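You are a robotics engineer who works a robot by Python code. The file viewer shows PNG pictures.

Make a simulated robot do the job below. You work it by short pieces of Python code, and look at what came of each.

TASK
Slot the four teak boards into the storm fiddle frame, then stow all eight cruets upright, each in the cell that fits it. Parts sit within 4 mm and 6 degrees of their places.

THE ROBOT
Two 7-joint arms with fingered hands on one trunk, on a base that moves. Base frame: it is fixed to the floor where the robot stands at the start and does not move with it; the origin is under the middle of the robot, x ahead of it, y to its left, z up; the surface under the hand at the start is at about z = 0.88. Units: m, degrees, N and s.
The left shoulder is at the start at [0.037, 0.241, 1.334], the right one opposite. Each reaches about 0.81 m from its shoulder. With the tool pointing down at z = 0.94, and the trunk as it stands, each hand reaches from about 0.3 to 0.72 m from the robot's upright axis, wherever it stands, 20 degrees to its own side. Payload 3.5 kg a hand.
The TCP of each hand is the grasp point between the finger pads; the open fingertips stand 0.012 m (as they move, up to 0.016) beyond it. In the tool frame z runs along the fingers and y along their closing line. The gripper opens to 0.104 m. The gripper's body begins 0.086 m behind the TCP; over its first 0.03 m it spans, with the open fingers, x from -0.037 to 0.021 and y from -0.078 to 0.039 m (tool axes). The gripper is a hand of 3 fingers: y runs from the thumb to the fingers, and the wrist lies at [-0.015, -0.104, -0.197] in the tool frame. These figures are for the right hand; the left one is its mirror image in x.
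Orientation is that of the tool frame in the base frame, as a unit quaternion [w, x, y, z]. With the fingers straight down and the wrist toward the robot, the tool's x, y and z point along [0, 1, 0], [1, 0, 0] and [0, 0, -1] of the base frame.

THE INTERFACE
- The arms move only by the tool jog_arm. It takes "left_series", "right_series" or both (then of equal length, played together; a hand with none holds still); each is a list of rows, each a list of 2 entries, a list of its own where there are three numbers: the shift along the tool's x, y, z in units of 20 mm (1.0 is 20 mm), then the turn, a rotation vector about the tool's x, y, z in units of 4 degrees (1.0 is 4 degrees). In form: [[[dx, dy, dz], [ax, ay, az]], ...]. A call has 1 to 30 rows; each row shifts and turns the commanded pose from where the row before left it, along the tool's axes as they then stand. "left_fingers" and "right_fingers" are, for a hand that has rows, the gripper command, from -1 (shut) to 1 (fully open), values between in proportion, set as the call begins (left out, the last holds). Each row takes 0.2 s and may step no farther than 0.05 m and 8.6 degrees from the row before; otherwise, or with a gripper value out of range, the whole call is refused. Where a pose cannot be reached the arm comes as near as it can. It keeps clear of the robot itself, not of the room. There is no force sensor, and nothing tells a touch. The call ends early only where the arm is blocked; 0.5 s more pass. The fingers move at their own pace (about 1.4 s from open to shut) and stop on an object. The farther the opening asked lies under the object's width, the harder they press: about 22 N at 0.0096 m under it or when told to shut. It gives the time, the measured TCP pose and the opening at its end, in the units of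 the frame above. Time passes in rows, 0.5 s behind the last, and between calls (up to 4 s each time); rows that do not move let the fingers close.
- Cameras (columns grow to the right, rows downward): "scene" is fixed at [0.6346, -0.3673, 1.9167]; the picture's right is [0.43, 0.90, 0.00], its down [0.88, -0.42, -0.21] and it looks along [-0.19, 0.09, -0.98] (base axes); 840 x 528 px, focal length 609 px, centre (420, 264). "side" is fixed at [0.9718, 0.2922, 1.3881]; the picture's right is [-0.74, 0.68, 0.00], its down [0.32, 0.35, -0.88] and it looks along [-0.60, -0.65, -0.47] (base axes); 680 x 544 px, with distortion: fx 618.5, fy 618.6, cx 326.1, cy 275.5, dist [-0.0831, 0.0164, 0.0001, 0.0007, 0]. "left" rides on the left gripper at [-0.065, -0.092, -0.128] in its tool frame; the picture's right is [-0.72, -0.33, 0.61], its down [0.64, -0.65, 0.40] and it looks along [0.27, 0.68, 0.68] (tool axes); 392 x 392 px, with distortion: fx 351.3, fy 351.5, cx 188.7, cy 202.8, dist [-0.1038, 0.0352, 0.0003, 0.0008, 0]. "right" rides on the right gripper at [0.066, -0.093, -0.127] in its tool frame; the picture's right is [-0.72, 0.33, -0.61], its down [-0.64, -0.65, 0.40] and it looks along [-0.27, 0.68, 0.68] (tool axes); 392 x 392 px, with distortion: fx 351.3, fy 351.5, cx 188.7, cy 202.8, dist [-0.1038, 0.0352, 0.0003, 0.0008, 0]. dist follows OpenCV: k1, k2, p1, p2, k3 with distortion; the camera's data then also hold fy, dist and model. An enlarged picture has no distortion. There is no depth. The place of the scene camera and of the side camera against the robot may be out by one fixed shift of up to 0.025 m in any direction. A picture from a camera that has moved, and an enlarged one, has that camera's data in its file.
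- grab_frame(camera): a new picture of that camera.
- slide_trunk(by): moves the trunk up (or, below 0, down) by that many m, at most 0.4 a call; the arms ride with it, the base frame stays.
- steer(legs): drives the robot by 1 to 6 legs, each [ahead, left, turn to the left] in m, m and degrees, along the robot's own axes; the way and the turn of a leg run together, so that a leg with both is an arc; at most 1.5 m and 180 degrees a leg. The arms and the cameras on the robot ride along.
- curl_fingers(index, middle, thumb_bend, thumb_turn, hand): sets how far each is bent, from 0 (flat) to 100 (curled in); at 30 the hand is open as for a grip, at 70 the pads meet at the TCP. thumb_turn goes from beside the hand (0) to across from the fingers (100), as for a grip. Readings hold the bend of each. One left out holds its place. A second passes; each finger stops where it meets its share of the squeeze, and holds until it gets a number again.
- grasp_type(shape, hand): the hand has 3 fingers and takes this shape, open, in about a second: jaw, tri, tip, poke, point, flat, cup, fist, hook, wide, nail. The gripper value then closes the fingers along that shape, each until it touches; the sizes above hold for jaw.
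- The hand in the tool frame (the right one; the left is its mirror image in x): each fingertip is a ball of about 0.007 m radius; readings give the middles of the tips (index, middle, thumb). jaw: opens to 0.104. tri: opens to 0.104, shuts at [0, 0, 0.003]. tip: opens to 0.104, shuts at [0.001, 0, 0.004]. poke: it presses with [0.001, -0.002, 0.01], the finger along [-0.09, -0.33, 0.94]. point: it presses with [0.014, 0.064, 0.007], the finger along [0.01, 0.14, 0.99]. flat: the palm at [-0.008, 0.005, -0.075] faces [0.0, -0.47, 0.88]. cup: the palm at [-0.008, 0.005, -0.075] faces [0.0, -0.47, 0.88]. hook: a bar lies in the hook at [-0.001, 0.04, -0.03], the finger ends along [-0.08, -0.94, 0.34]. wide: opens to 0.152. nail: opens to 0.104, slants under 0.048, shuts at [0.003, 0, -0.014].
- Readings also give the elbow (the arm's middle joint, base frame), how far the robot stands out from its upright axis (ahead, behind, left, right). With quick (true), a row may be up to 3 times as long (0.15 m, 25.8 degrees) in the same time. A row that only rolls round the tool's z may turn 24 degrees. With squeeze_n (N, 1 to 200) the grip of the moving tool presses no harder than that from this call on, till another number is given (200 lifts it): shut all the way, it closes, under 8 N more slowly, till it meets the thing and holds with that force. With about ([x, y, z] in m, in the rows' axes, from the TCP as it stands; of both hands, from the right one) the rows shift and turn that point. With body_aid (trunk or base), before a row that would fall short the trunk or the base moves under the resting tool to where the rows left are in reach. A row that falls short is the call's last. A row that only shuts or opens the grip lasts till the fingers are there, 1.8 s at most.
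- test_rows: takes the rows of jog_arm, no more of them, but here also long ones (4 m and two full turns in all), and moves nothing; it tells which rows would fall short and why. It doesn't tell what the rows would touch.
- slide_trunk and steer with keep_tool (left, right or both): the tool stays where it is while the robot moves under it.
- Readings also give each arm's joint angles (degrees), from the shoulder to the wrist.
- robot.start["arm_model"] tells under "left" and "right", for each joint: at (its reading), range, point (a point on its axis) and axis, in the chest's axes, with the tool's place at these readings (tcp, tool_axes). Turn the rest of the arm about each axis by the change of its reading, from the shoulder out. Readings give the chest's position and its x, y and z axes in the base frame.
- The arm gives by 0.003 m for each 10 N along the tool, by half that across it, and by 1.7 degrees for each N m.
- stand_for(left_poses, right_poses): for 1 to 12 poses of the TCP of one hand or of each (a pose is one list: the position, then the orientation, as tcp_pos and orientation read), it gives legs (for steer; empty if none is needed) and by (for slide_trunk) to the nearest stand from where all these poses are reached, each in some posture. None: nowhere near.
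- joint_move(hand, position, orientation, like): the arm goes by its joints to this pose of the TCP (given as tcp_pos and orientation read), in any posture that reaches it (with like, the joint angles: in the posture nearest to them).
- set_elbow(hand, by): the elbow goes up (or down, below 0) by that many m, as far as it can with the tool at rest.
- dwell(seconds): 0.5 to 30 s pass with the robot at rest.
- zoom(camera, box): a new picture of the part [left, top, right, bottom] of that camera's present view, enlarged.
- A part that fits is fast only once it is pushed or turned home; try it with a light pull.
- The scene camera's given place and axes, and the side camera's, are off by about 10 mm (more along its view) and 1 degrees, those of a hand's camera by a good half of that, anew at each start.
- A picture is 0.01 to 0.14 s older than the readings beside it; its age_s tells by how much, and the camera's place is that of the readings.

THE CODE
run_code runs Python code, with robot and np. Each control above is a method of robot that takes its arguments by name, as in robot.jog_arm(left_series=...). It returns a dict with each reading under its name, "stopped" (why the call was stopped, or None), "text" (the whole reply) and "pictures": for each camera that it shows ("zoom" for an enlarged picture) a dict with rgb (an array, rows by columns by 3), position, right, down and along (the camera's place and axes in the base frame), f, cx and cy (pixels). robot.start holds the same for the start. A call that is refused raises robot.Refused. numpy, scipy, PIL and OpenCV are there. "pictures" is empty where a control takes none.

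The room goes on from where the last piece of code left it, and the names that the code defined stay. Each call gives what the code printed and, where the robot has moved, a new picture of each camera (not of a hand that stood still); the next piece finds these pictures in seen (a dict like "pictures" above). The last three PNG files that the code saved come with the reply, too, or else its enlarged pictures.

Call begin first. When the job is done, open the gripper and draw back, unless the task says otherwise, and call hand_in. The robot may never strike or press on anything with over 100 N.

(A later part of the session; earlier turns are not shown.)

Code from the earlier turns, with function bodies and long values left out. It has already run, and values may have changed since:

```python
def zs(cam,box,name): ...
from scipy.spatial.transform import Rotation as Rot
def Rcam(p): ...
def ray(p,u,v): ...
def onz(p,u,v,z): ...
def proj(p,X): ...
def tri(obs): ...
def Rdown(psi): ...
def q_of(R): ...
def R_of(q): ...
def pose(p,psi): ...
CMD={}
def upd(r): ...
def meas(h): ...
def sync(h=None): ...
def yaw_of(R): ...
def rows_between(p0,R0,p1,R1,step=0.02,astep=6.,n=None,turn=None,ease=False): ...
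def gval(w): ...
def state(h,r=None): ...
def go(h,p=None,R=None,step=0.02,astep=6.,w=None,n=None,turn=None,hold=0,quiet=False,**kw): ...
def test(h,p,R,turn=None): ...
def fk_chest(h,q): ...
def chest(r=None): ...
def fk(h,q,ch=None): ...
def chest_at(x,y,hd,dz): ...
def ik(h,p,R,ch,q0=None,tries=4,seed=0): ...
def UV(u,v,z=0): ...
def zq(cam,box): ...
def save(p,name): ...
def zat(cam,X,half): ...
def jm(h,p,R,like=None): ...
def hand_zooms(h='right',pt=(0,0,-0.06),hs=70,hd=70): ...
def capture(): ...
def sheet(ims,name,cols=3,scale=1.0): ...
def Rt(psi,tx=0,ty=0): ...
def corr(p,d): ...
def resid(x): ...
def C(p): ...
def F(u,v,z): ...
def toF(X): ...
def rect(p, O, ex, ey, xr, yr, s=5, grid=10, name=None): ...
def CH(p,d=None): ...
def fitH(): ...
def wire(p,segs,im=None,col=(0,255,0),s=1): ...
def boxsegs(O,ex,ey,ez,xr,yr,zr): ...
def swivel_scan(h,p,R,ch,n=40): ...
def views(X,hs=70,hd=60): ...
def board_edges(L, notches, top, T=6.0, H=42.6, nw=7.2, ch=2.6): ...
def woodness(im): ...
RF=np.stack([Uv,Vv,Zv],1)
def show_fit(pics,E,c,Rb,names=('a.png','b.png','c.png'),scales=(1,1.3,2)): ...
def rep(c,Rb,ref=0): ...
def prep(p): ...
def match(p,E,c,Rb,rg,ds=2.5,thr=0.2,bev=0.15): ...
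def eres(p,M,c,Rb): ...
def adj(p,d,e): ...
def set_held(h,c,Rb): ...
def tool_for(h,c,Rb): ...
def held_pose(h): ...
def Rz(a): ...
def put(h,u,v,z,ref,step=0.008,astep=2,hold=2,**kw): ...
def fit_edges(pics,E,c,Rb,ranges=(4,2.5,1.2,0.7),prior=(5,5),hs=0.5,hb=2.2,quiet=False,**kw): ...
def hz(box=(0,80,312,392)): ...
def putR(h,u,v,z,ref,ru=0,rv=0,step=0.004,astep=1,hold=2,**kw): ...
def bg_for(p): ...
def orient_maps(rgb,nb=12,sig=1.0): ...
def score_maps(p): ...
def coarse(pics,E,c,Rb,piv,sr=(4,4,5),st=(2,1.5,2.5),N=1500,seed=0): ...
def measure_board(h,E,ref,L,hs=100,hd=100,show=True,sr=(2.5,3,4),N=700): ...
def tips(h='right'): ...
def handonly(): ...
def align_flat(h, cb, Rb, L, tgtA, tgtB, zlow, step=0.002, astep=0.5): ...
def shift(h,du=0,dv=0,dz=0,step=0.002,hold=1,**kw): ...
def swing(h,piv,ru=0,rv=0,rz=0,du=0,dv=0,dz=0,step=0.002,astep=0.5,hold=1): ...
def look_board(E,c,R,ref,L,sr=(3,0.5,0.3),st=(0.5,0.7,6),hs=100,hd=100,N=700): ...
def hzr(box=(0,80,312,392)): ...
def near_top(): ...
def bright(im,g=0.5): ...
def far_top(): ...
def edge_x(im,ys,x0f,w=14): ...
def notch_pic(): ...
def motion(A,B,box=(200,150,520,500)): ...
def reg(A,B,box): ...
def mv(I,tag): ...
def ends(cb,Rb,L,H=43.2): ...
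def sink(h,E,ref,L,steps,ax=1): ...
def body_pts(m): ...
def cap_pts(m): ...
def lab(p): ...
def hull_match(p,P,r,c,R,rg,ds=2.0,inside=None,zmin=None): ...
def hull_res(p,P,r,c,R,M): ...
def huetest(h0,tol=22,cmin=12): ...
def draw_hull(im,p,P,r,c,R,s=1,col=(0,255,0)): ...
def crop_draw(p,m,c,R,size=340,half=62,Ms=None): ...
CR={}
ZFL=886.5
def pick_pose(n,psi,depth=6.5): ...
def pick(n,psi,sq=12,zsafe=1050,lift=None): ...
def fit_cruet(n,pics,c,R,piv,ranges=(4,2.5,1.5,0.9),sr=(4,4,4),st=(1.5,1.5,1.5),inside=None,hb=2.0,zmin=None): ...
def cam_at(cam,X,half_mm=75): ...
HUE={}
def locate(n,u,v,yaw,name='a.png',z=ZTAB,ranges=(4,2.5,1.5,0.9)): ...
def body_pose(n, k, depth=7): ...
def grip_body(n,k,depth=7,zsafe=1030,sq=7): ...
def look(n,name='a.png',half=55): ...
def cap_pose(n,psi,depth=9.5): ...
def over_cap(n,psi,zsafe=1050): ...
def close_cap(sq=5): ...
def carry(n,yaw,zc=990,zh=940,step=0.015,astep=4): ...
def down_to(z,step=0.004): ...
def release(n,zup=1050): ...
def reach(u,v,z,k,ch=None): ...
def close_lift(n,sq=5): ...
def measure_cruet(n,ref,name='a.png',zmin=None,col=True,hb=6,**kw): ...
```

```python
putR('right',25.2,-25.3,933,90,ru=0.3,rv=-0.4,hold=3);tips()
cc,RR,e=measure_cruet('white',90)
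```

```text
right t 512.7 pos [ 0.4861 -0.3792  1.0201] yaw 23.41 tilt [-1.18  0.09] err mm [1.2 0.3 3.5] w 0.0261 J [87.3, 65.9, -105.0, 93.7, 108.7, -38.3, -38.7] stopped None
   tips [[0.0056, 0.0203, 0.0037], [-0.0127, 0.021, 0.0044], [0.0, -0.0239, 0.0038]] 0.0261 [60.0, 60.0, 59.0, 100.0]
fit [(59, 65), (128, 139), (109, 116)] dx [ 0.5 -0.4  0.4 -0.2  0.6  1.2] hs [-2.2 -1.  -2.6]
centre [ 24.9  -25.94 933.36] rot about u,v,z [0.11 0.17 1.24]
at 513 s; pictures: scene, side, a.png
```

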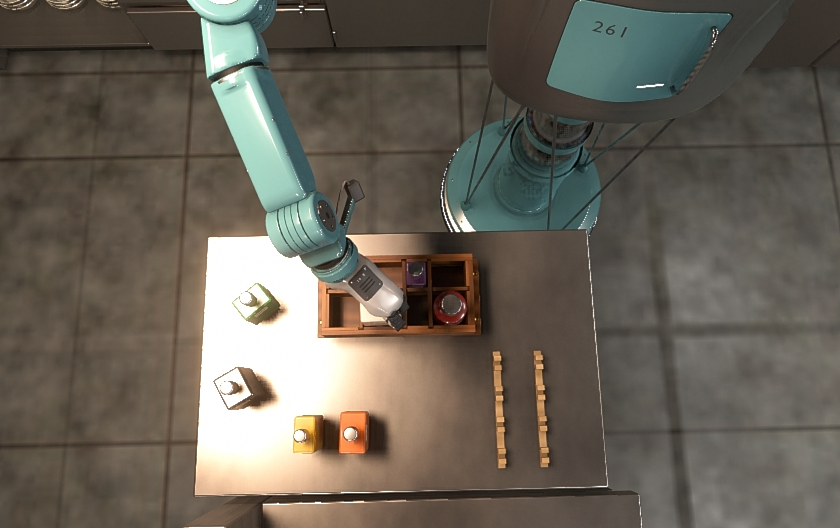

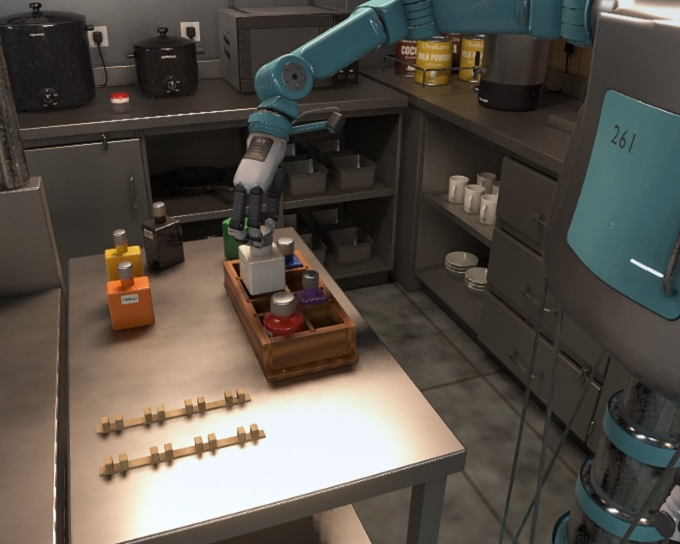

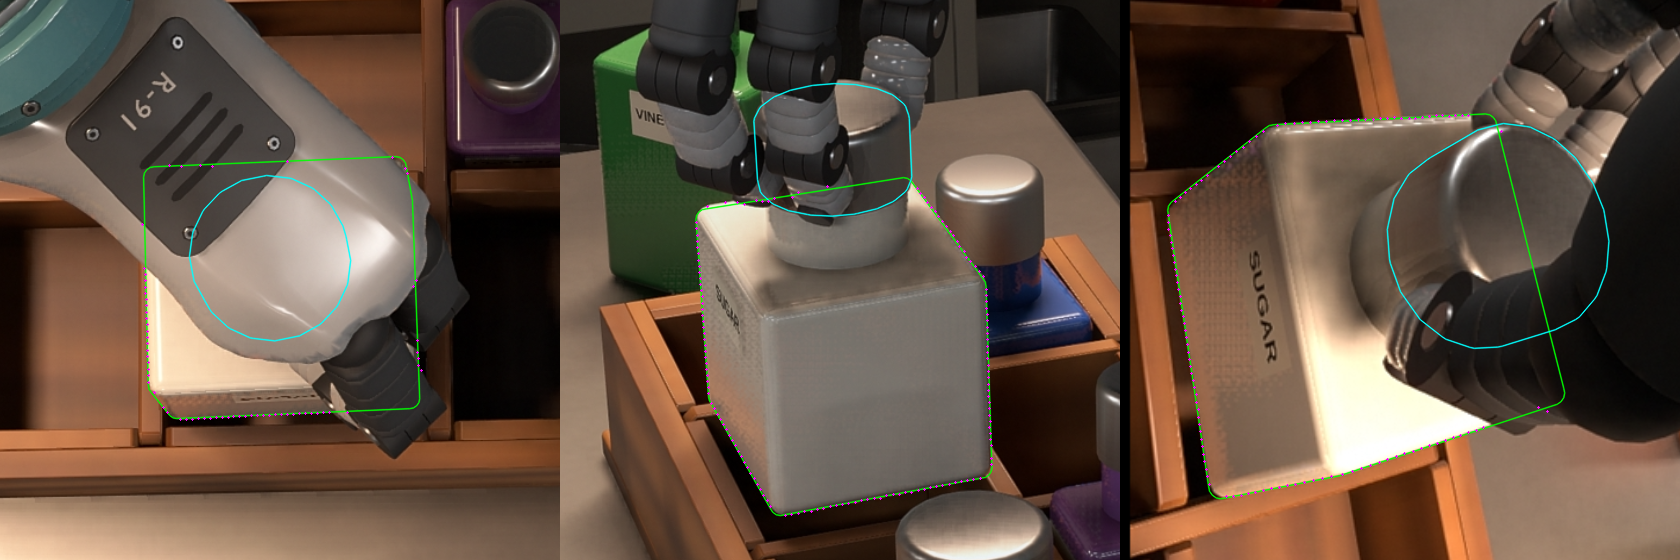

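```python
putR('right',25.1,-25.5,931.5,90.5,hold=0,quiet=True)
down_to(923,step=0.002)
look('white',half=58)
```

```text
tips [[0.0056, 0.0203, 0.0037], [-0.0127, 0.021, 0.0044], [0.0, -0.0239, 0.0038]] 0.0261 [60.0, 60.0, 59.0, 100.0]
right t 514.8 pos [ 0.486  -0.3783  1.0087] yaw 23.00 tilt [-1.05  0.28] err mm [0.9 0.6 2.5] w 0.0261 J [85.9, 65.5, -105.1, 93.2, 108.3, -36.8, -38.7] stopped None
at 515 s; pictures: scene, right, side, a.png
```

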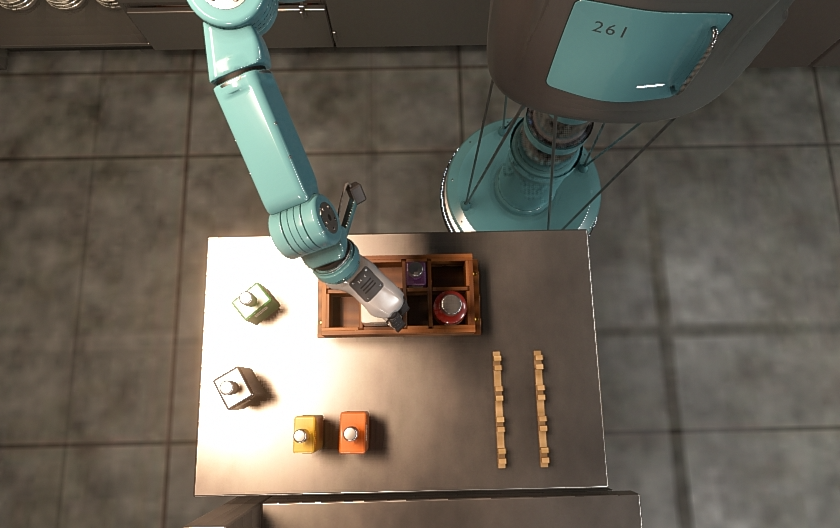

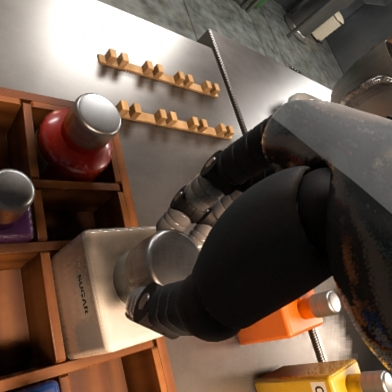

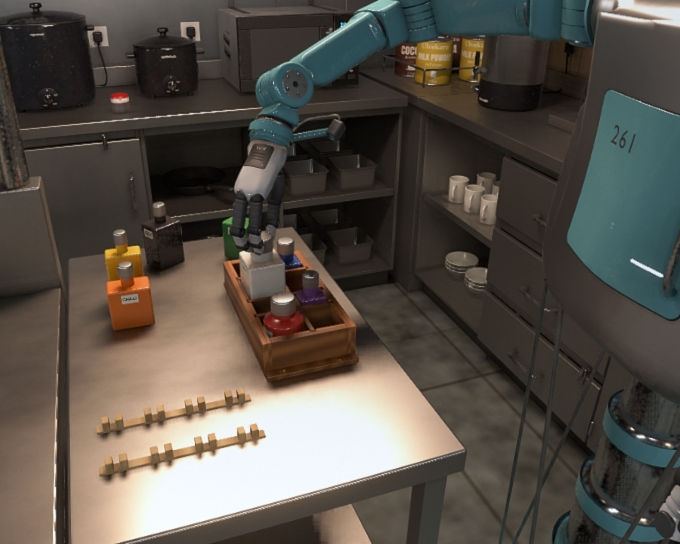

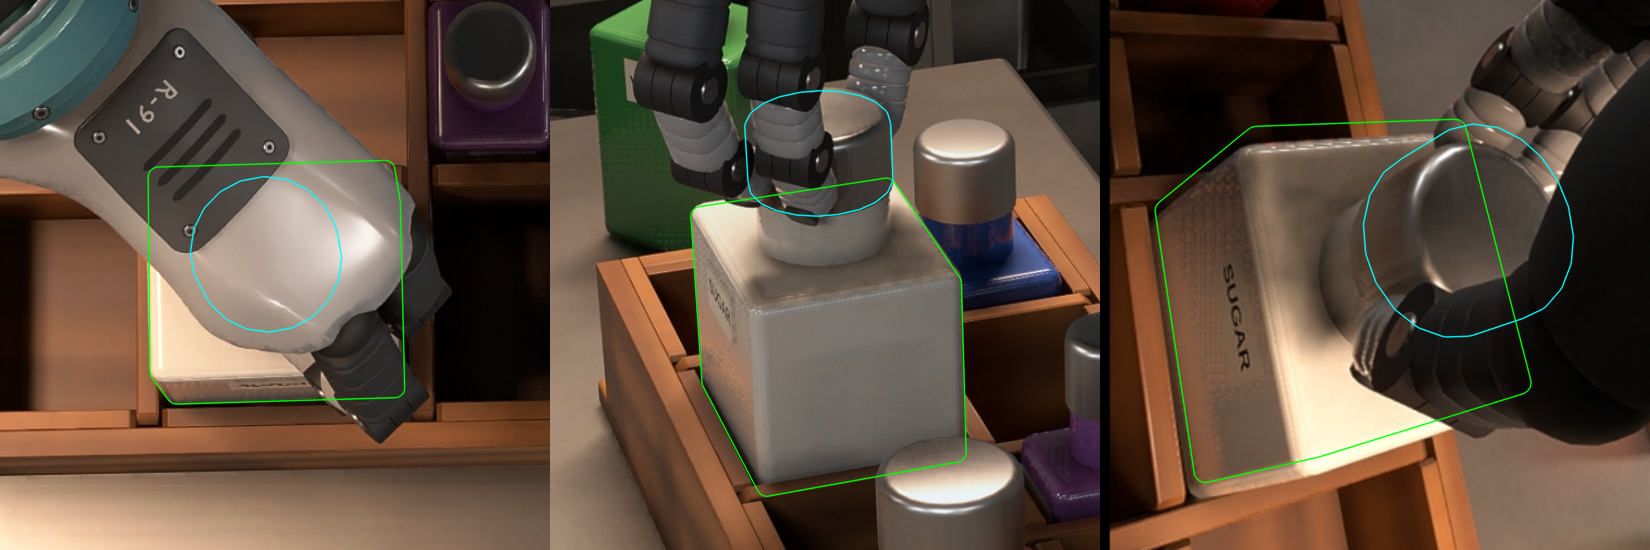

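```python
down_to(ZFL+0.3)
look('white',half=58)
```

```text
tips [[0.0056, 0.0203, 0.0037], [-0.0111, 0.0208, 0.0042], [0.0, -0.0239, 0.0038]] 0.0254 [60.0, 59.0, 59.0, 100.0]
right t 517.3 pos [ 0.4848 -0.3771  0.9728] yaw 22.84 tilt [-1.08  0.03] err mm [-0.3  1.8  2.8] w 0.0254 J [81.6, 63.2, -106.4, 89.8, 110.5, -32.2, -42.8] stopped None
at 517 s; pictures: scene, right, side, a.png
```

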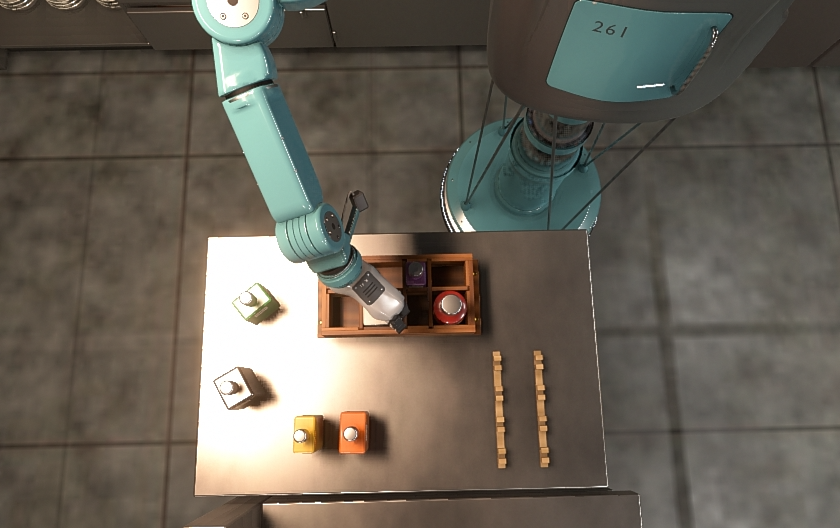

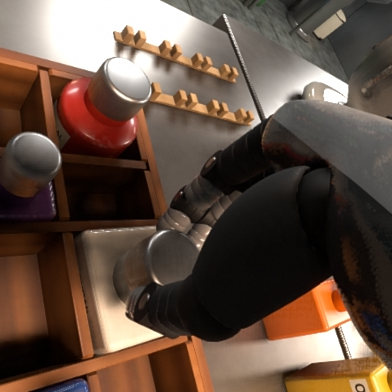

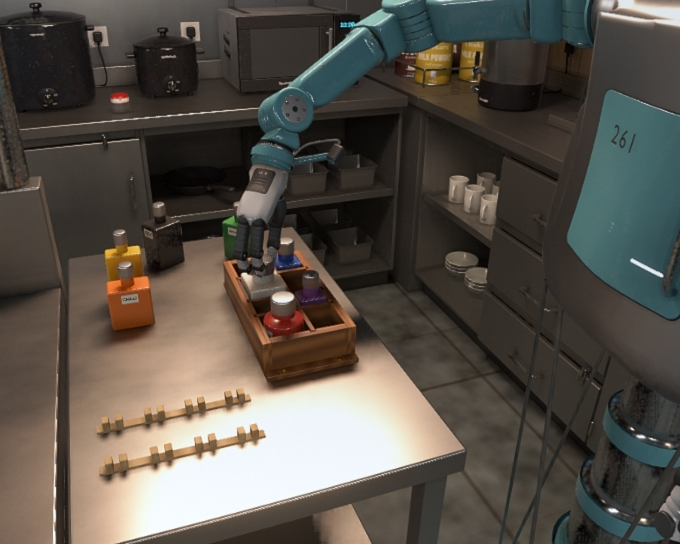

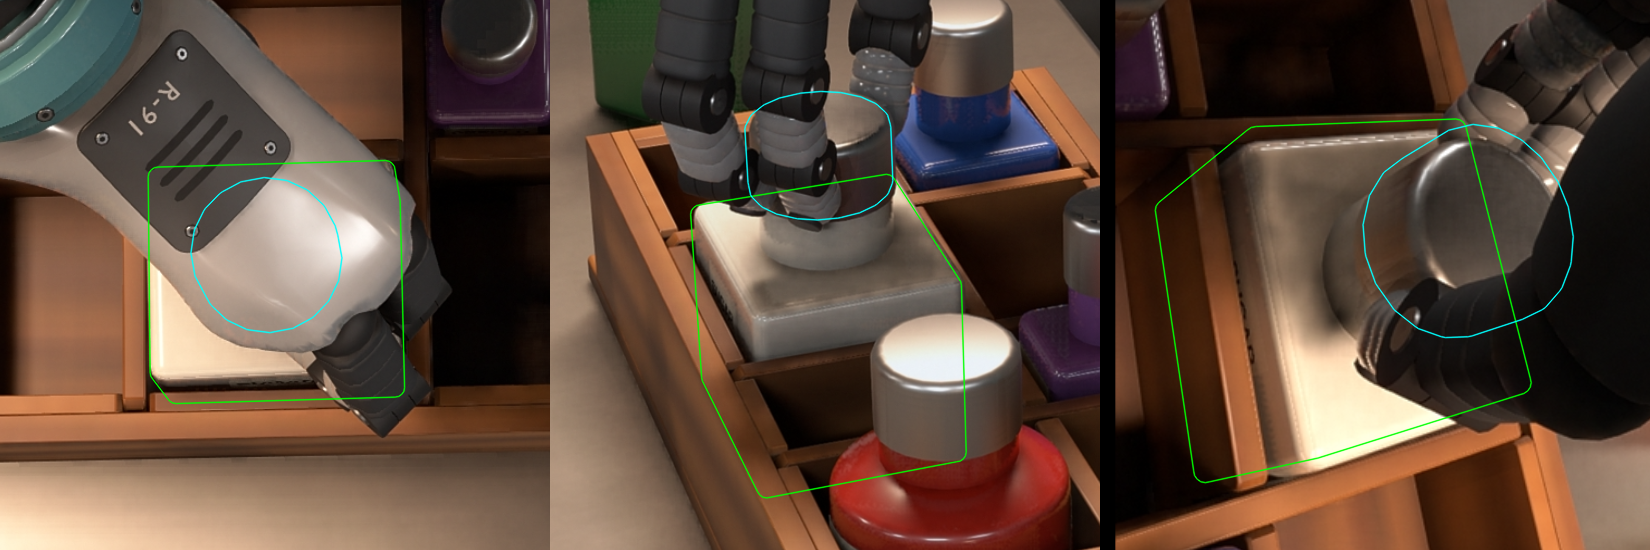

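```python
release('white',1045)
p,R=cap_pose('orange',-15);test('right',p+[0,0,0.07],R)
over_cap('orange',-15,zsafe=1045)
state('right')
look('orange',half=60)
```

```text
tips [[0.0059, 0.0322, 0.0039], [-0.0113, 0.033, 0.004], [-0.0001, -0.0345, 0.003]] 0.0502 [50.0, 50.0, 50.0, 100.0]
right t 522.7 pos [ 0.4854 -0.3775  1.0487] yaw 23.00 tilt [-1.18  0.09] err mm [0.3 1.4 3.7] w 0.0502 J [89.9, 67.6, -103.0, 96.2, 107.0, -42.0, -35.1] stopped None
every row is in reach
right fingertips at the last pose, as now bent (base frame): [[0.678, -0.515, 1.039], [0.668, -0.528, 1.039], [0.622, -0.478, 1.04]]
err above [-0.8  2.   3.9] 0.038
   tips [[0.0054, 0.0207, 0.0044], [-0.0112, 0.0215, 0.0045], [0.0001, -0.0206, 0.0026]] 0.0282 [59.0, 59.0, 59.0, 100.0]
right t 529.1 pos [ 0.6491 -0.4992  0.9738] yaw -37.95 tilt [-0.16 -0.2 ] err mm [-0.4  1.2  3.3] w 0.0282 J [81.8, 26.0, -110.4, 35.4, 87.0, -32.8, 28.5] stopped None
at 529 s; pictures: scene, right, side, a.png
```

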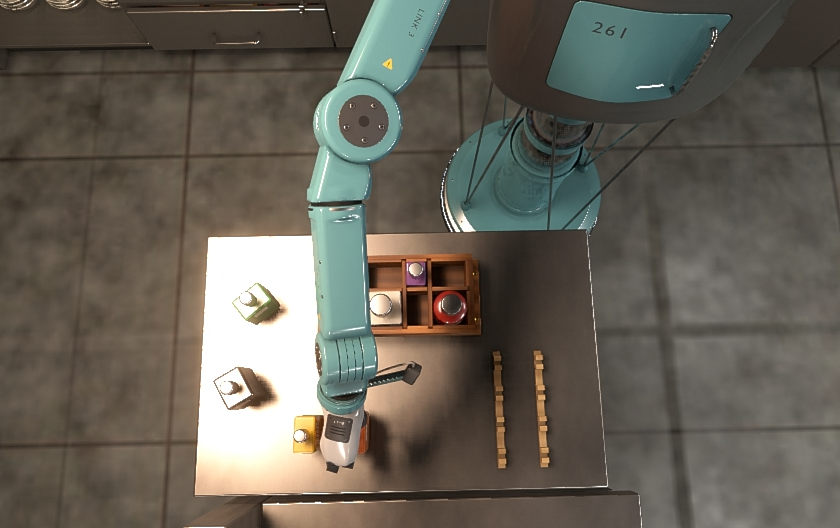

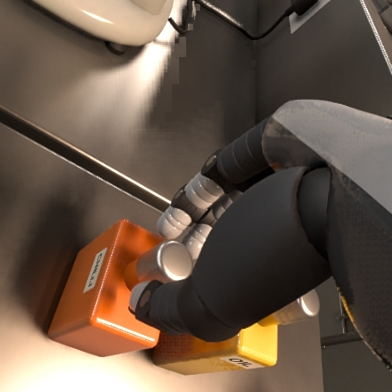

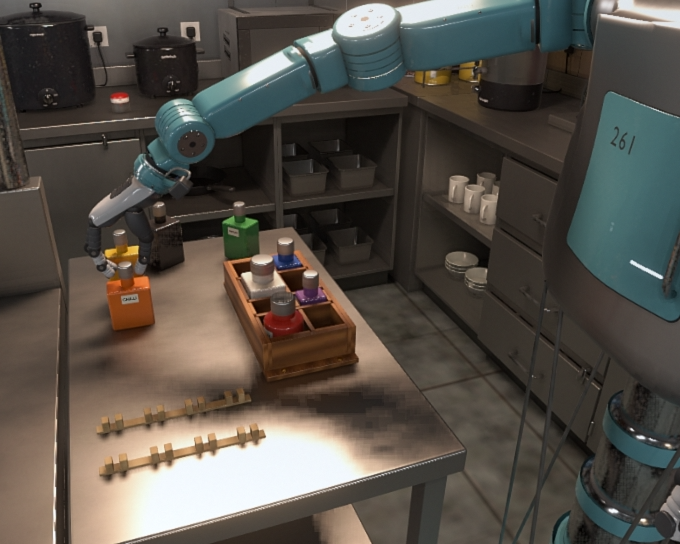

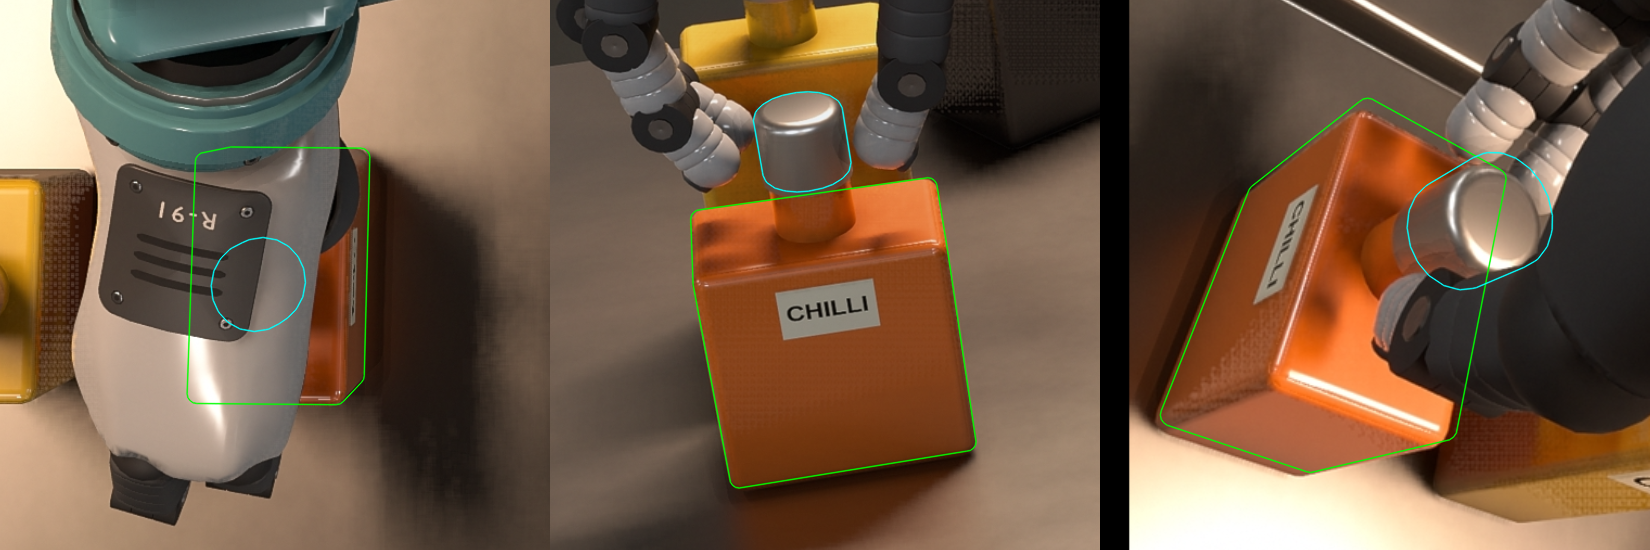

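```python
r=close_lift('orange',5)
```

```text
tips [[0.0055, 0.0127, 0.0037], [-0.0107, 0.0127, 0.0037], [0.0011, -0.0179, 0.0028]] 0.0171 [65.0, 65.0, 62.0, 100.0]
   tips [[0.0055, 0.0127, 0.0037], [-0.0107, 0.0127, 0.0037], [-0.0003, -0.0173, 0.0035]] 0.0144 [65.0, 65.0, 62.0, 100.0]
   tips [[0.0062, 0.0123, 0.004], [-0.0107, 0.0127, 0.0037], [-0.0003, -0.0173, 0.0035]] 0.0145 [66.0, 66.0, 63.0, 100.0]
fit [(38, 38), (130, 142), (101, 124)] dx [-1.1 -2.4 -2.1  1.4 -0.3  1.7] hs [ 1.3  0.4 -2.4]
centre [220.06 -73.59 891.58] rot about u,v,z [ 1.4  -0.34  1.74]
at 534 s; pictures: scene, right, side, a.png
```

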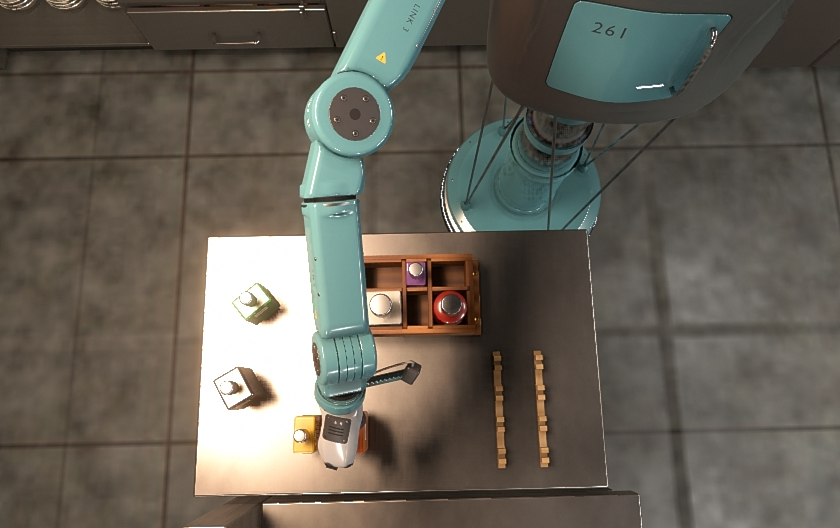

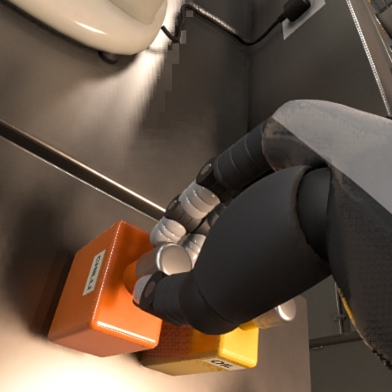

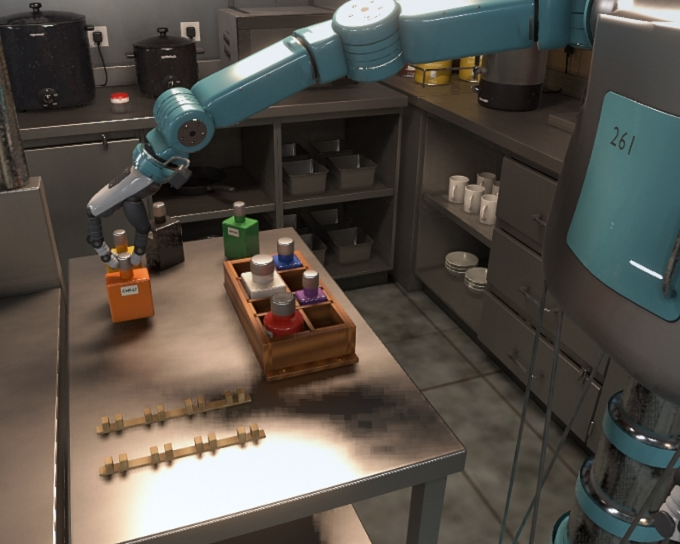

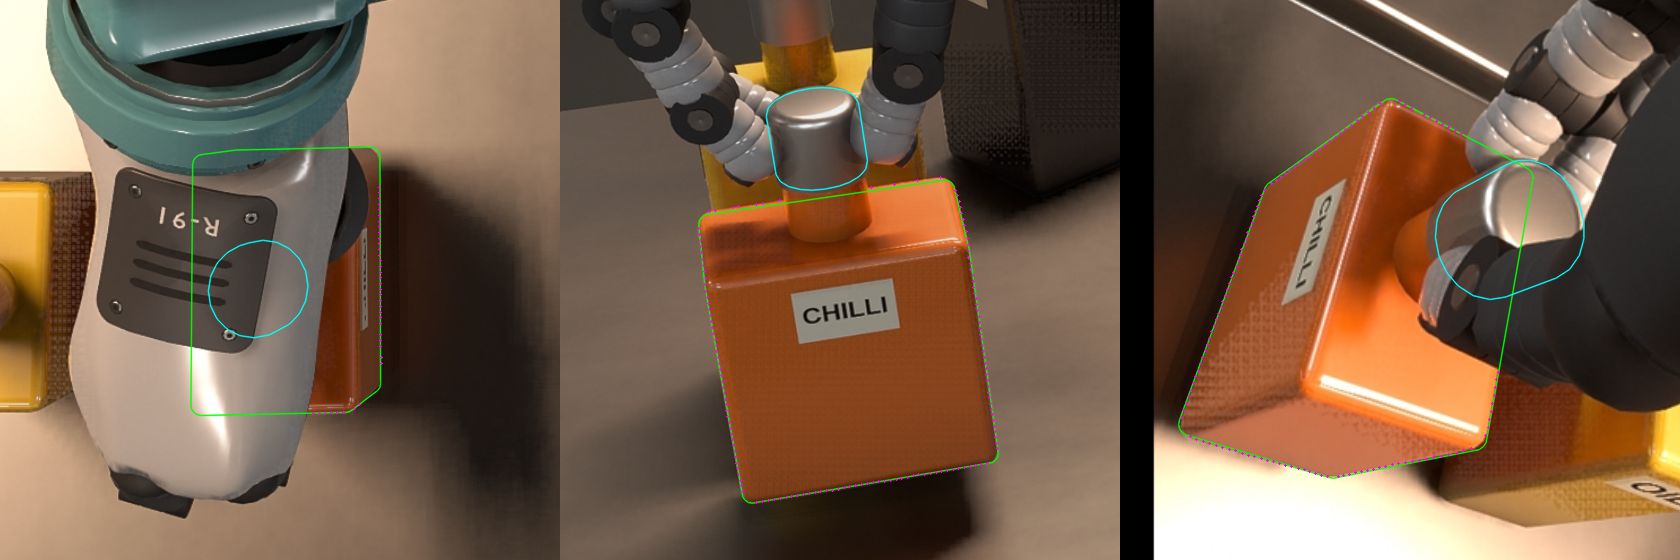

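```python
carry('orange',90,zc=988,zh=940,step=0.012,astep=3.5)
cc,RR,e=measure_cruet('orange',90)
```

```text
tips [[0.0062, 0.0129, 0.0043], [-0.0107, 0.0127, 0.0037], [0.0, -0.0163, 0.0038]] 0.0131 [65.0, 65.0, 63.0, 100.0]
right t 543.4 pos [ 0.4301 -0.3521  1.0368] yaw 51.72 tilt [-0.88 -1.15] err mm [-0.6  2.5  3. ] w 0.0122 J [88.0, 70.7, -103.0, 95.9, 123.2, -54.9, -73.2] stopped None
   tips [[0.0062, 0.0129, 0.0043], [-0.0112, 0.0126, 0.0051], [0.0, -0.0163, 0.0038]] 0.0122 [65.0, 64.0, 63.0, 100.0]
fit [(46, 59), (89, 93), (76, 98)] dx [-1.5  6.2  0.3 -2.9  2.1 -2.5] hs [-1.1 -3.7 -5.1]
centre [-36.96 -23.98 940.49] rot about u,v,z [-2.92  2.12 -2.48]
at 543 s; pictures: scene, right, side, a.png
```

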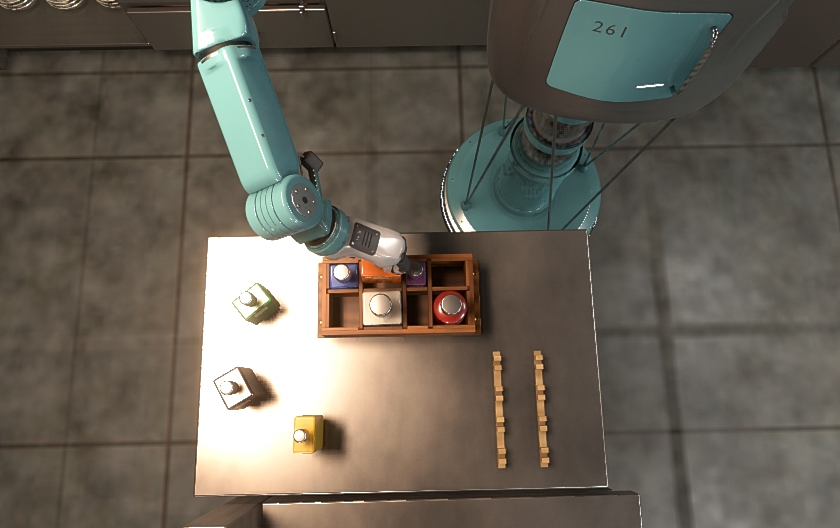

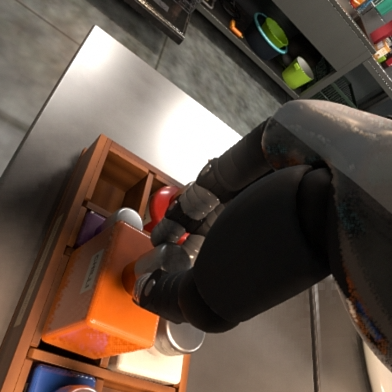

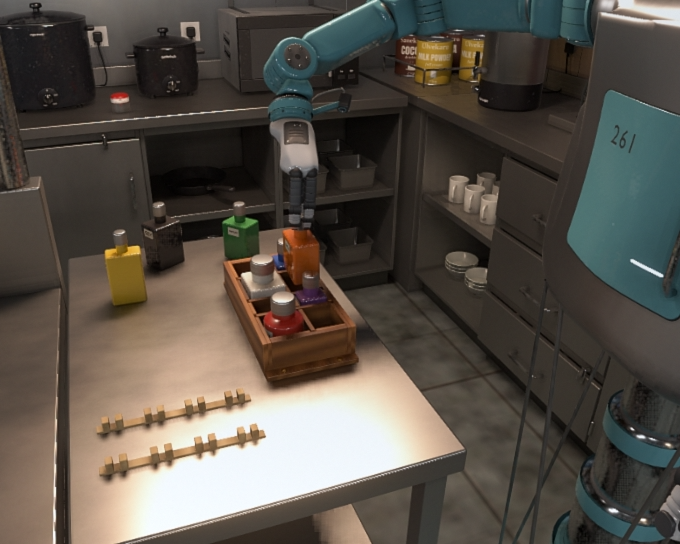

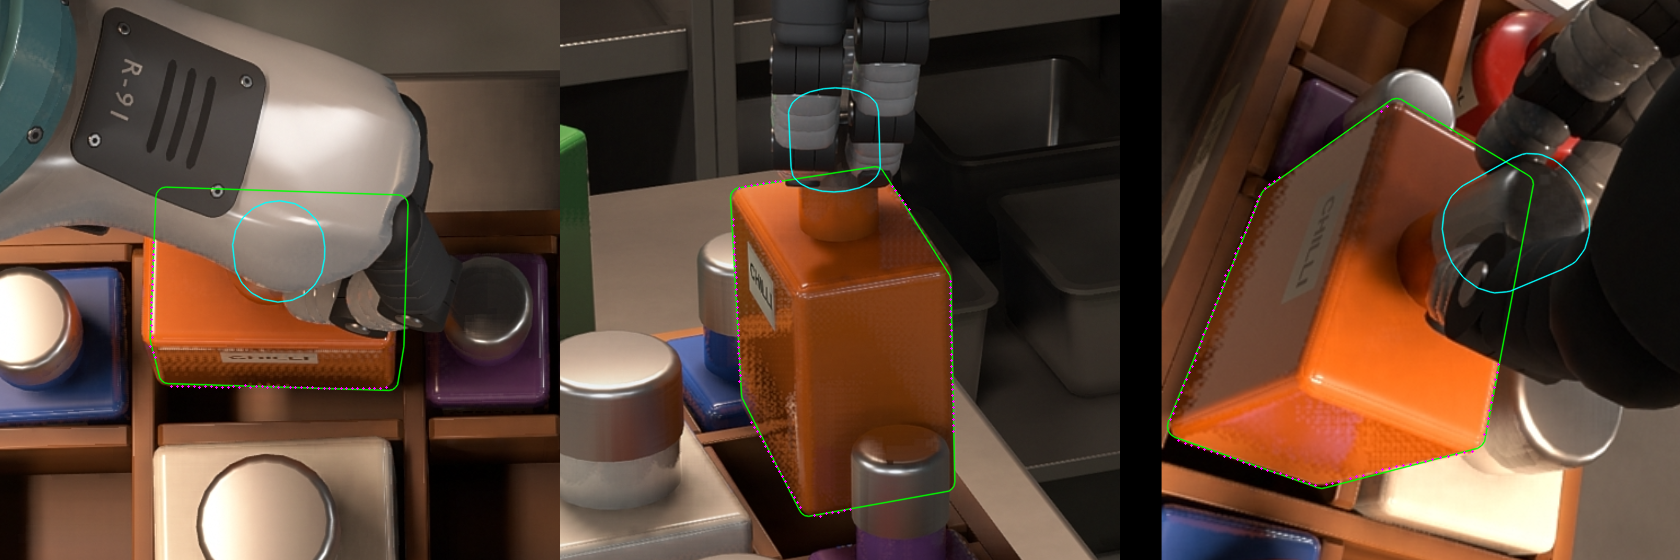

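```python
cc,RR,e=measure_cruet('orange',90)
putR('right',-31.8,-25.3,937,90,hold=4);tips()
cc,RR,e=measure_cruet('orange',90)
```

```text
fit [(40, 55), (91, 96), (50, 58)] dx [-0.3 -0.1  0.   0.2 -0.3 -0.2] hs [ 0.6  0.9 -4.3]
centre [-36.76 -23.69 940.52] rot about u,v,z [-2.69  1.8  -2.64]
right t 545.3 pos [ 0.4295 -0.3588  1.0342] yaw 54.40 tilt [ 0.99 -4.05] err mm [-0.8  2.2  4. ] w 0.0136 J [85.3, 70.9, -101.3, 92.7, 128.1, -55.9, -81.6] stopped None
   tips [[0.0062, 0.0129, 0.0043], [-0.0107, 0.0128, 0.004], [-0.0002, -0.0148, 0.0029]] 0.0136 [65.0, 65.0, 63.0, 100.0]
fit [(67, 76), (86, 92), (47, 52)] dx [-0.5 -2.9 -1.3  0.9 -1.4  0.1] hs [ 4.   2.2 -1.6]
centre [-29.98 -26.69 935.85] rot about u,v,z [ 0.93 -1.42  0.1 ]
at 545 s; pictures: scene, right, side, a.png
```

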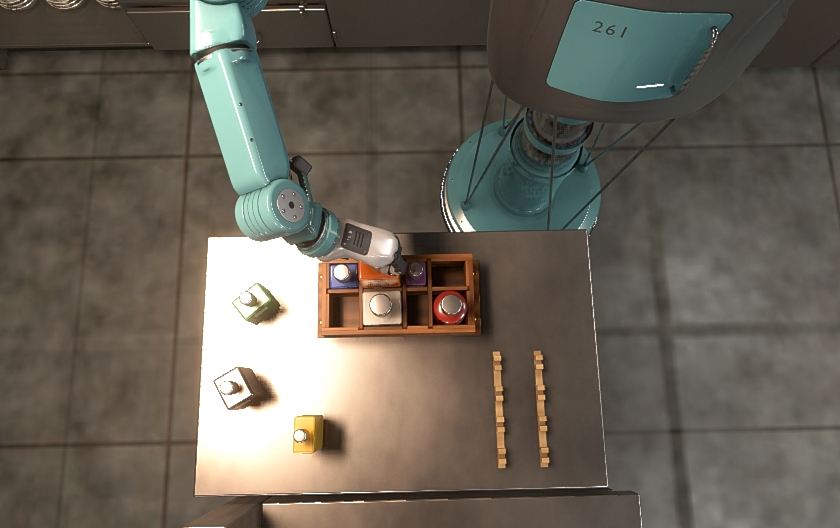

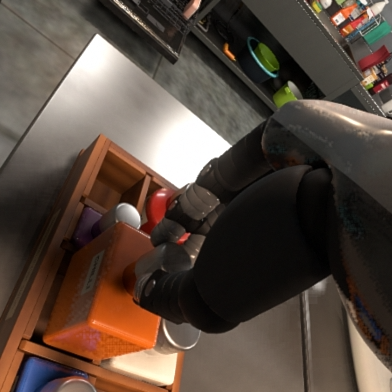

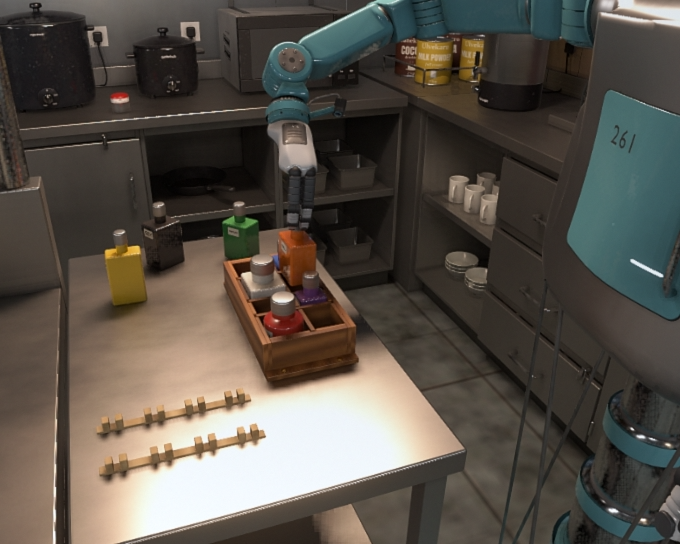

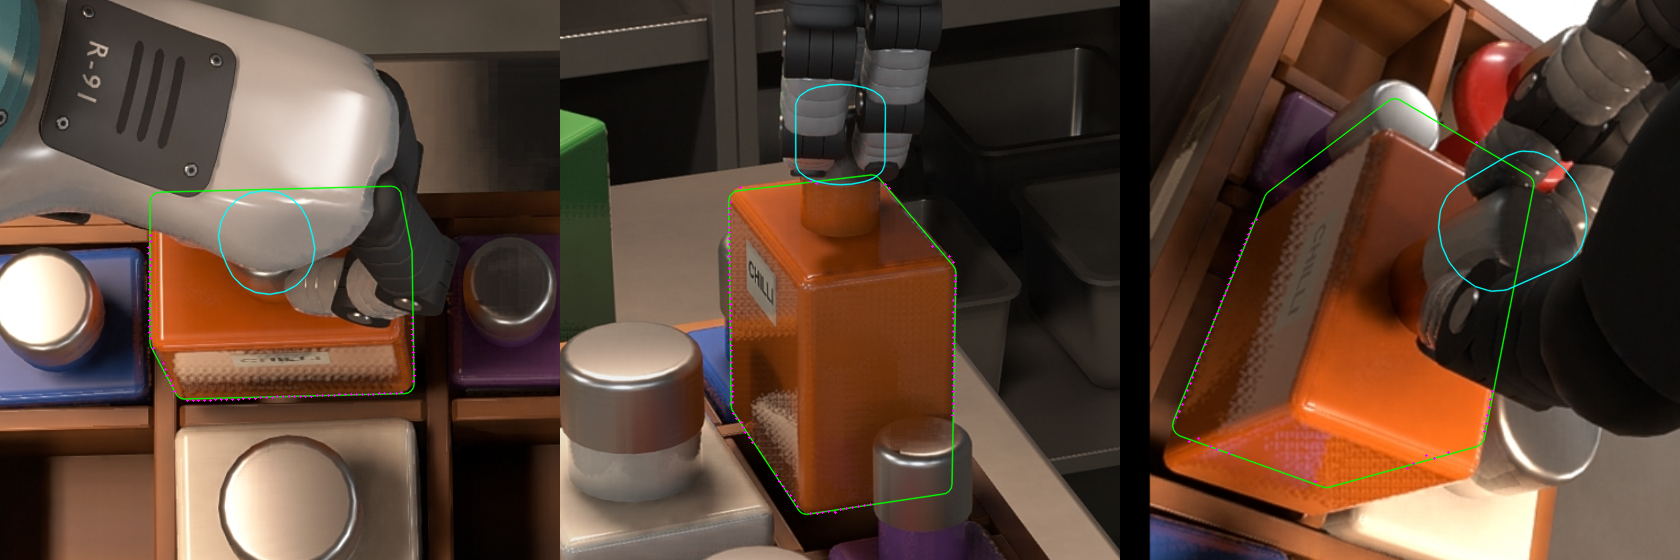

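```python
def hz(box=(0,80,312,392)):
    p=CH(zq('right',box));p['hand']=True;return p
def measure_cruet(n,ref,name='a.png',zmin=None,col=True,hb=4,hand=True,**kw):
    m=CR[n];c,R=held_pose('right');X=c+R@np.array([0,0,m['H']/2000])
    pics=[cam_at('scene',X,80),cam_at('side',X,80)]+([hz((25,155,262,392))] if hand else [])
    ins=None if (n in('white','soy') or not col) else huetest(HUE[n],tol=18 if n in('orange','yellow','red') else 35,cmin=25 if n in('orange','yellow','red') else 10)
    cc,RR,Ms,sh=fit_cruet(n,pics,c,R,CMD['right'][0],inside=ins,zmin=zmin,hb=hb,**kw);e=rep(cc,RR,ref)
    sheet([crop_draw(p,m,cc+(sh if p.get('hand') else 0),RR,size=560,half=(66 if not p.get('hand') else 55)+max(0,m['H']-85)*0.35,Ms=M) for p,M in zip(pics,Ms)],name,3)
    set_held('right',cc,RR);return cc,RR,e
cc,RR,e=measure_cruet('orange',90,hand=False,name='b.png')
cc,RR,e=measure_cruet('orange',90)
```

```text
fit [(60, 75), (84, 89)] dx [ 0.2 -0.  -0.1  0.1  0.2 -0.3] hs [0. 0. 0.]
centre [-30.06 -26.66 935.71] rot about u,v,z [ 0.98 -1.23 -0.16]
fit [(46, 58), (86, 100), (85, 99)] dx [ 0.6  2.7  1.  -1.7  0.3  0.1] hs [ 1.4 -2.  -1.2]
centre [-29.95 -26.78 936.7 ] rot about u,v,z [-0.72 -0.91 -0.05]
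at 545 s; pictures: b.png, a.png
```

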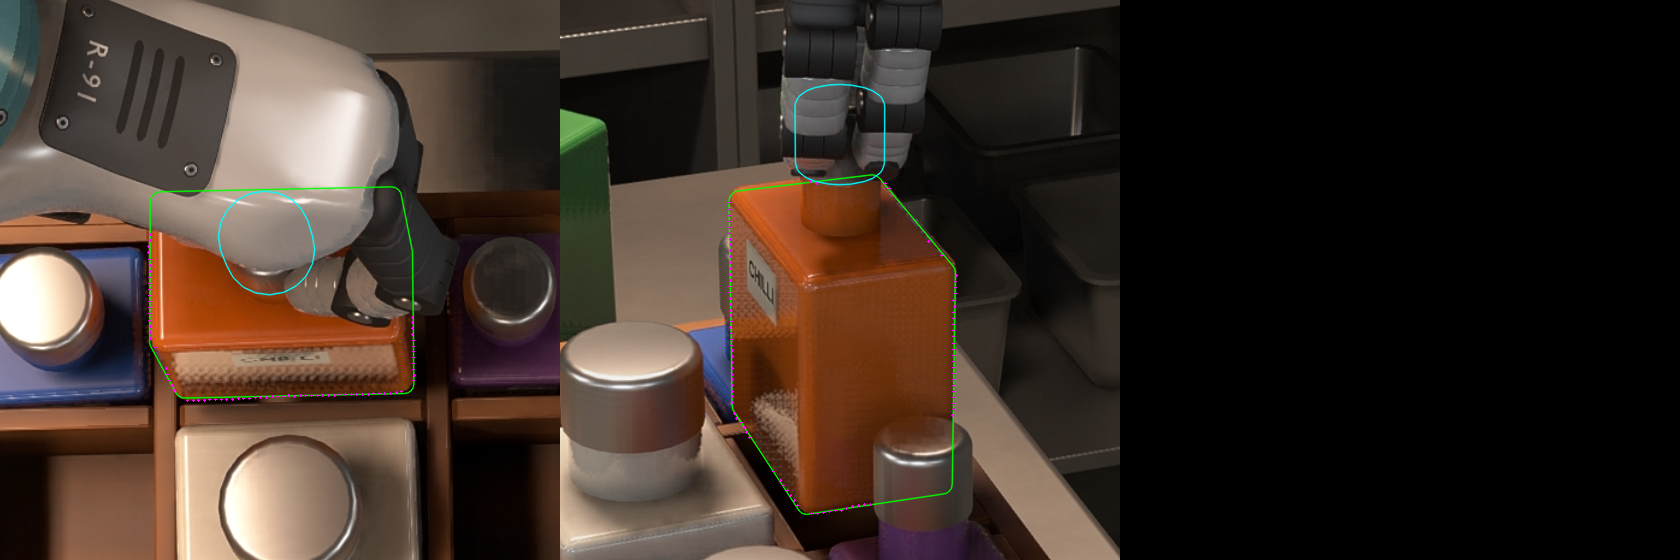

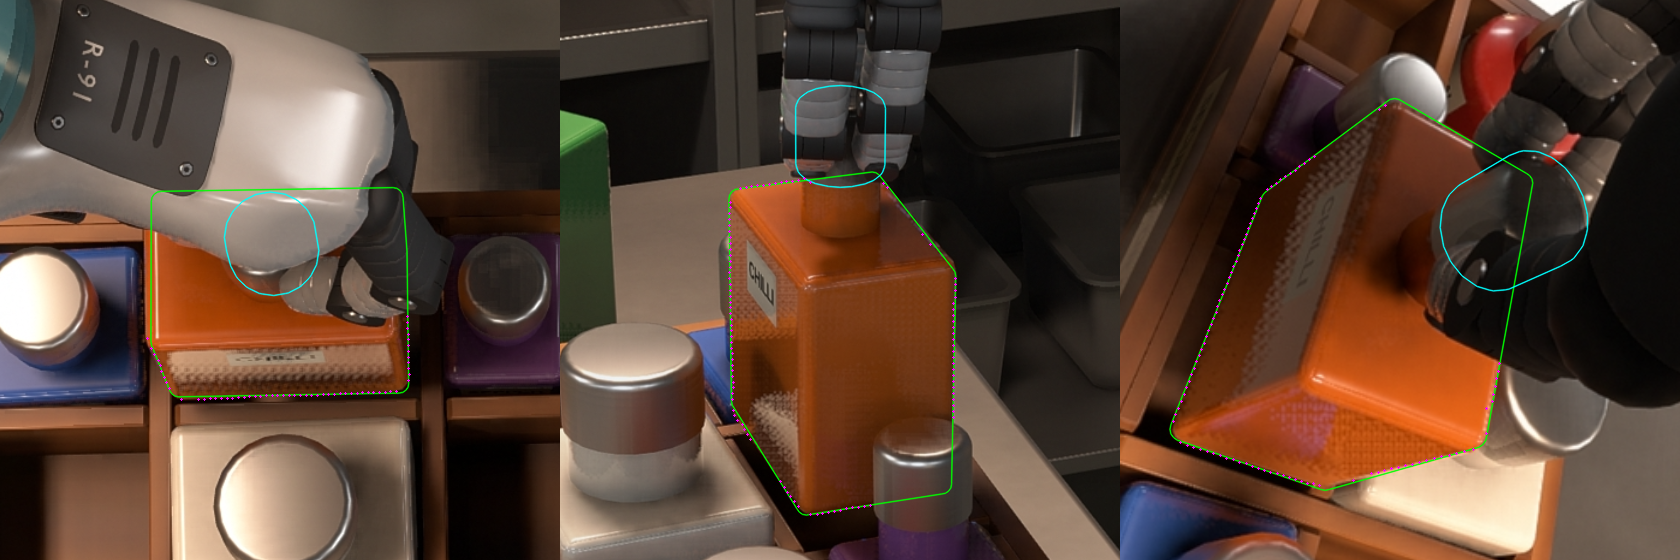

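```python
set_held('right',F(-30.0,-26.7,936.2),RF@Rot.from_rotvec(np.radians([0.3,-1.0,0])).as_matrix()@Rz(90))
putR('right',-31.8,-25.3,933,90,rv=-0.3,hold=3);tips()
cc,RR,e=measure_cruet('orange',90)
```

```text
right t 546.2 pos [ 0.4307 -0.3564  1.0299] yaw 54.17 tilt [ 1.23 -3.65] err mm [0.3 2.6 2.9] w 0.0136 J [84.9, 70.4, -101.4, 92.5, 128.1, -55.8, -81.4] stopped None
   tips [[0.0062, 0.0129, 0.0043], [-0.0107, 0.0128, 0.004], [-0.0002, -0.0148, 0.0029]] 0.0136 [65.0, 65.0, 63.0, 100.0]
fit [(54, 66), (86, 106), (80, 101)] dx [ 0.6  2.9  0.3 -1.5  0.1 -0.3] hs [ 0.6 -0.6 -2.2]
centre [-31.39 -24.85 933.27] rot about u,v,z [-1.48 -0.16 -0.25]
at 546 s; pictures: scene, right, side, a.png
```

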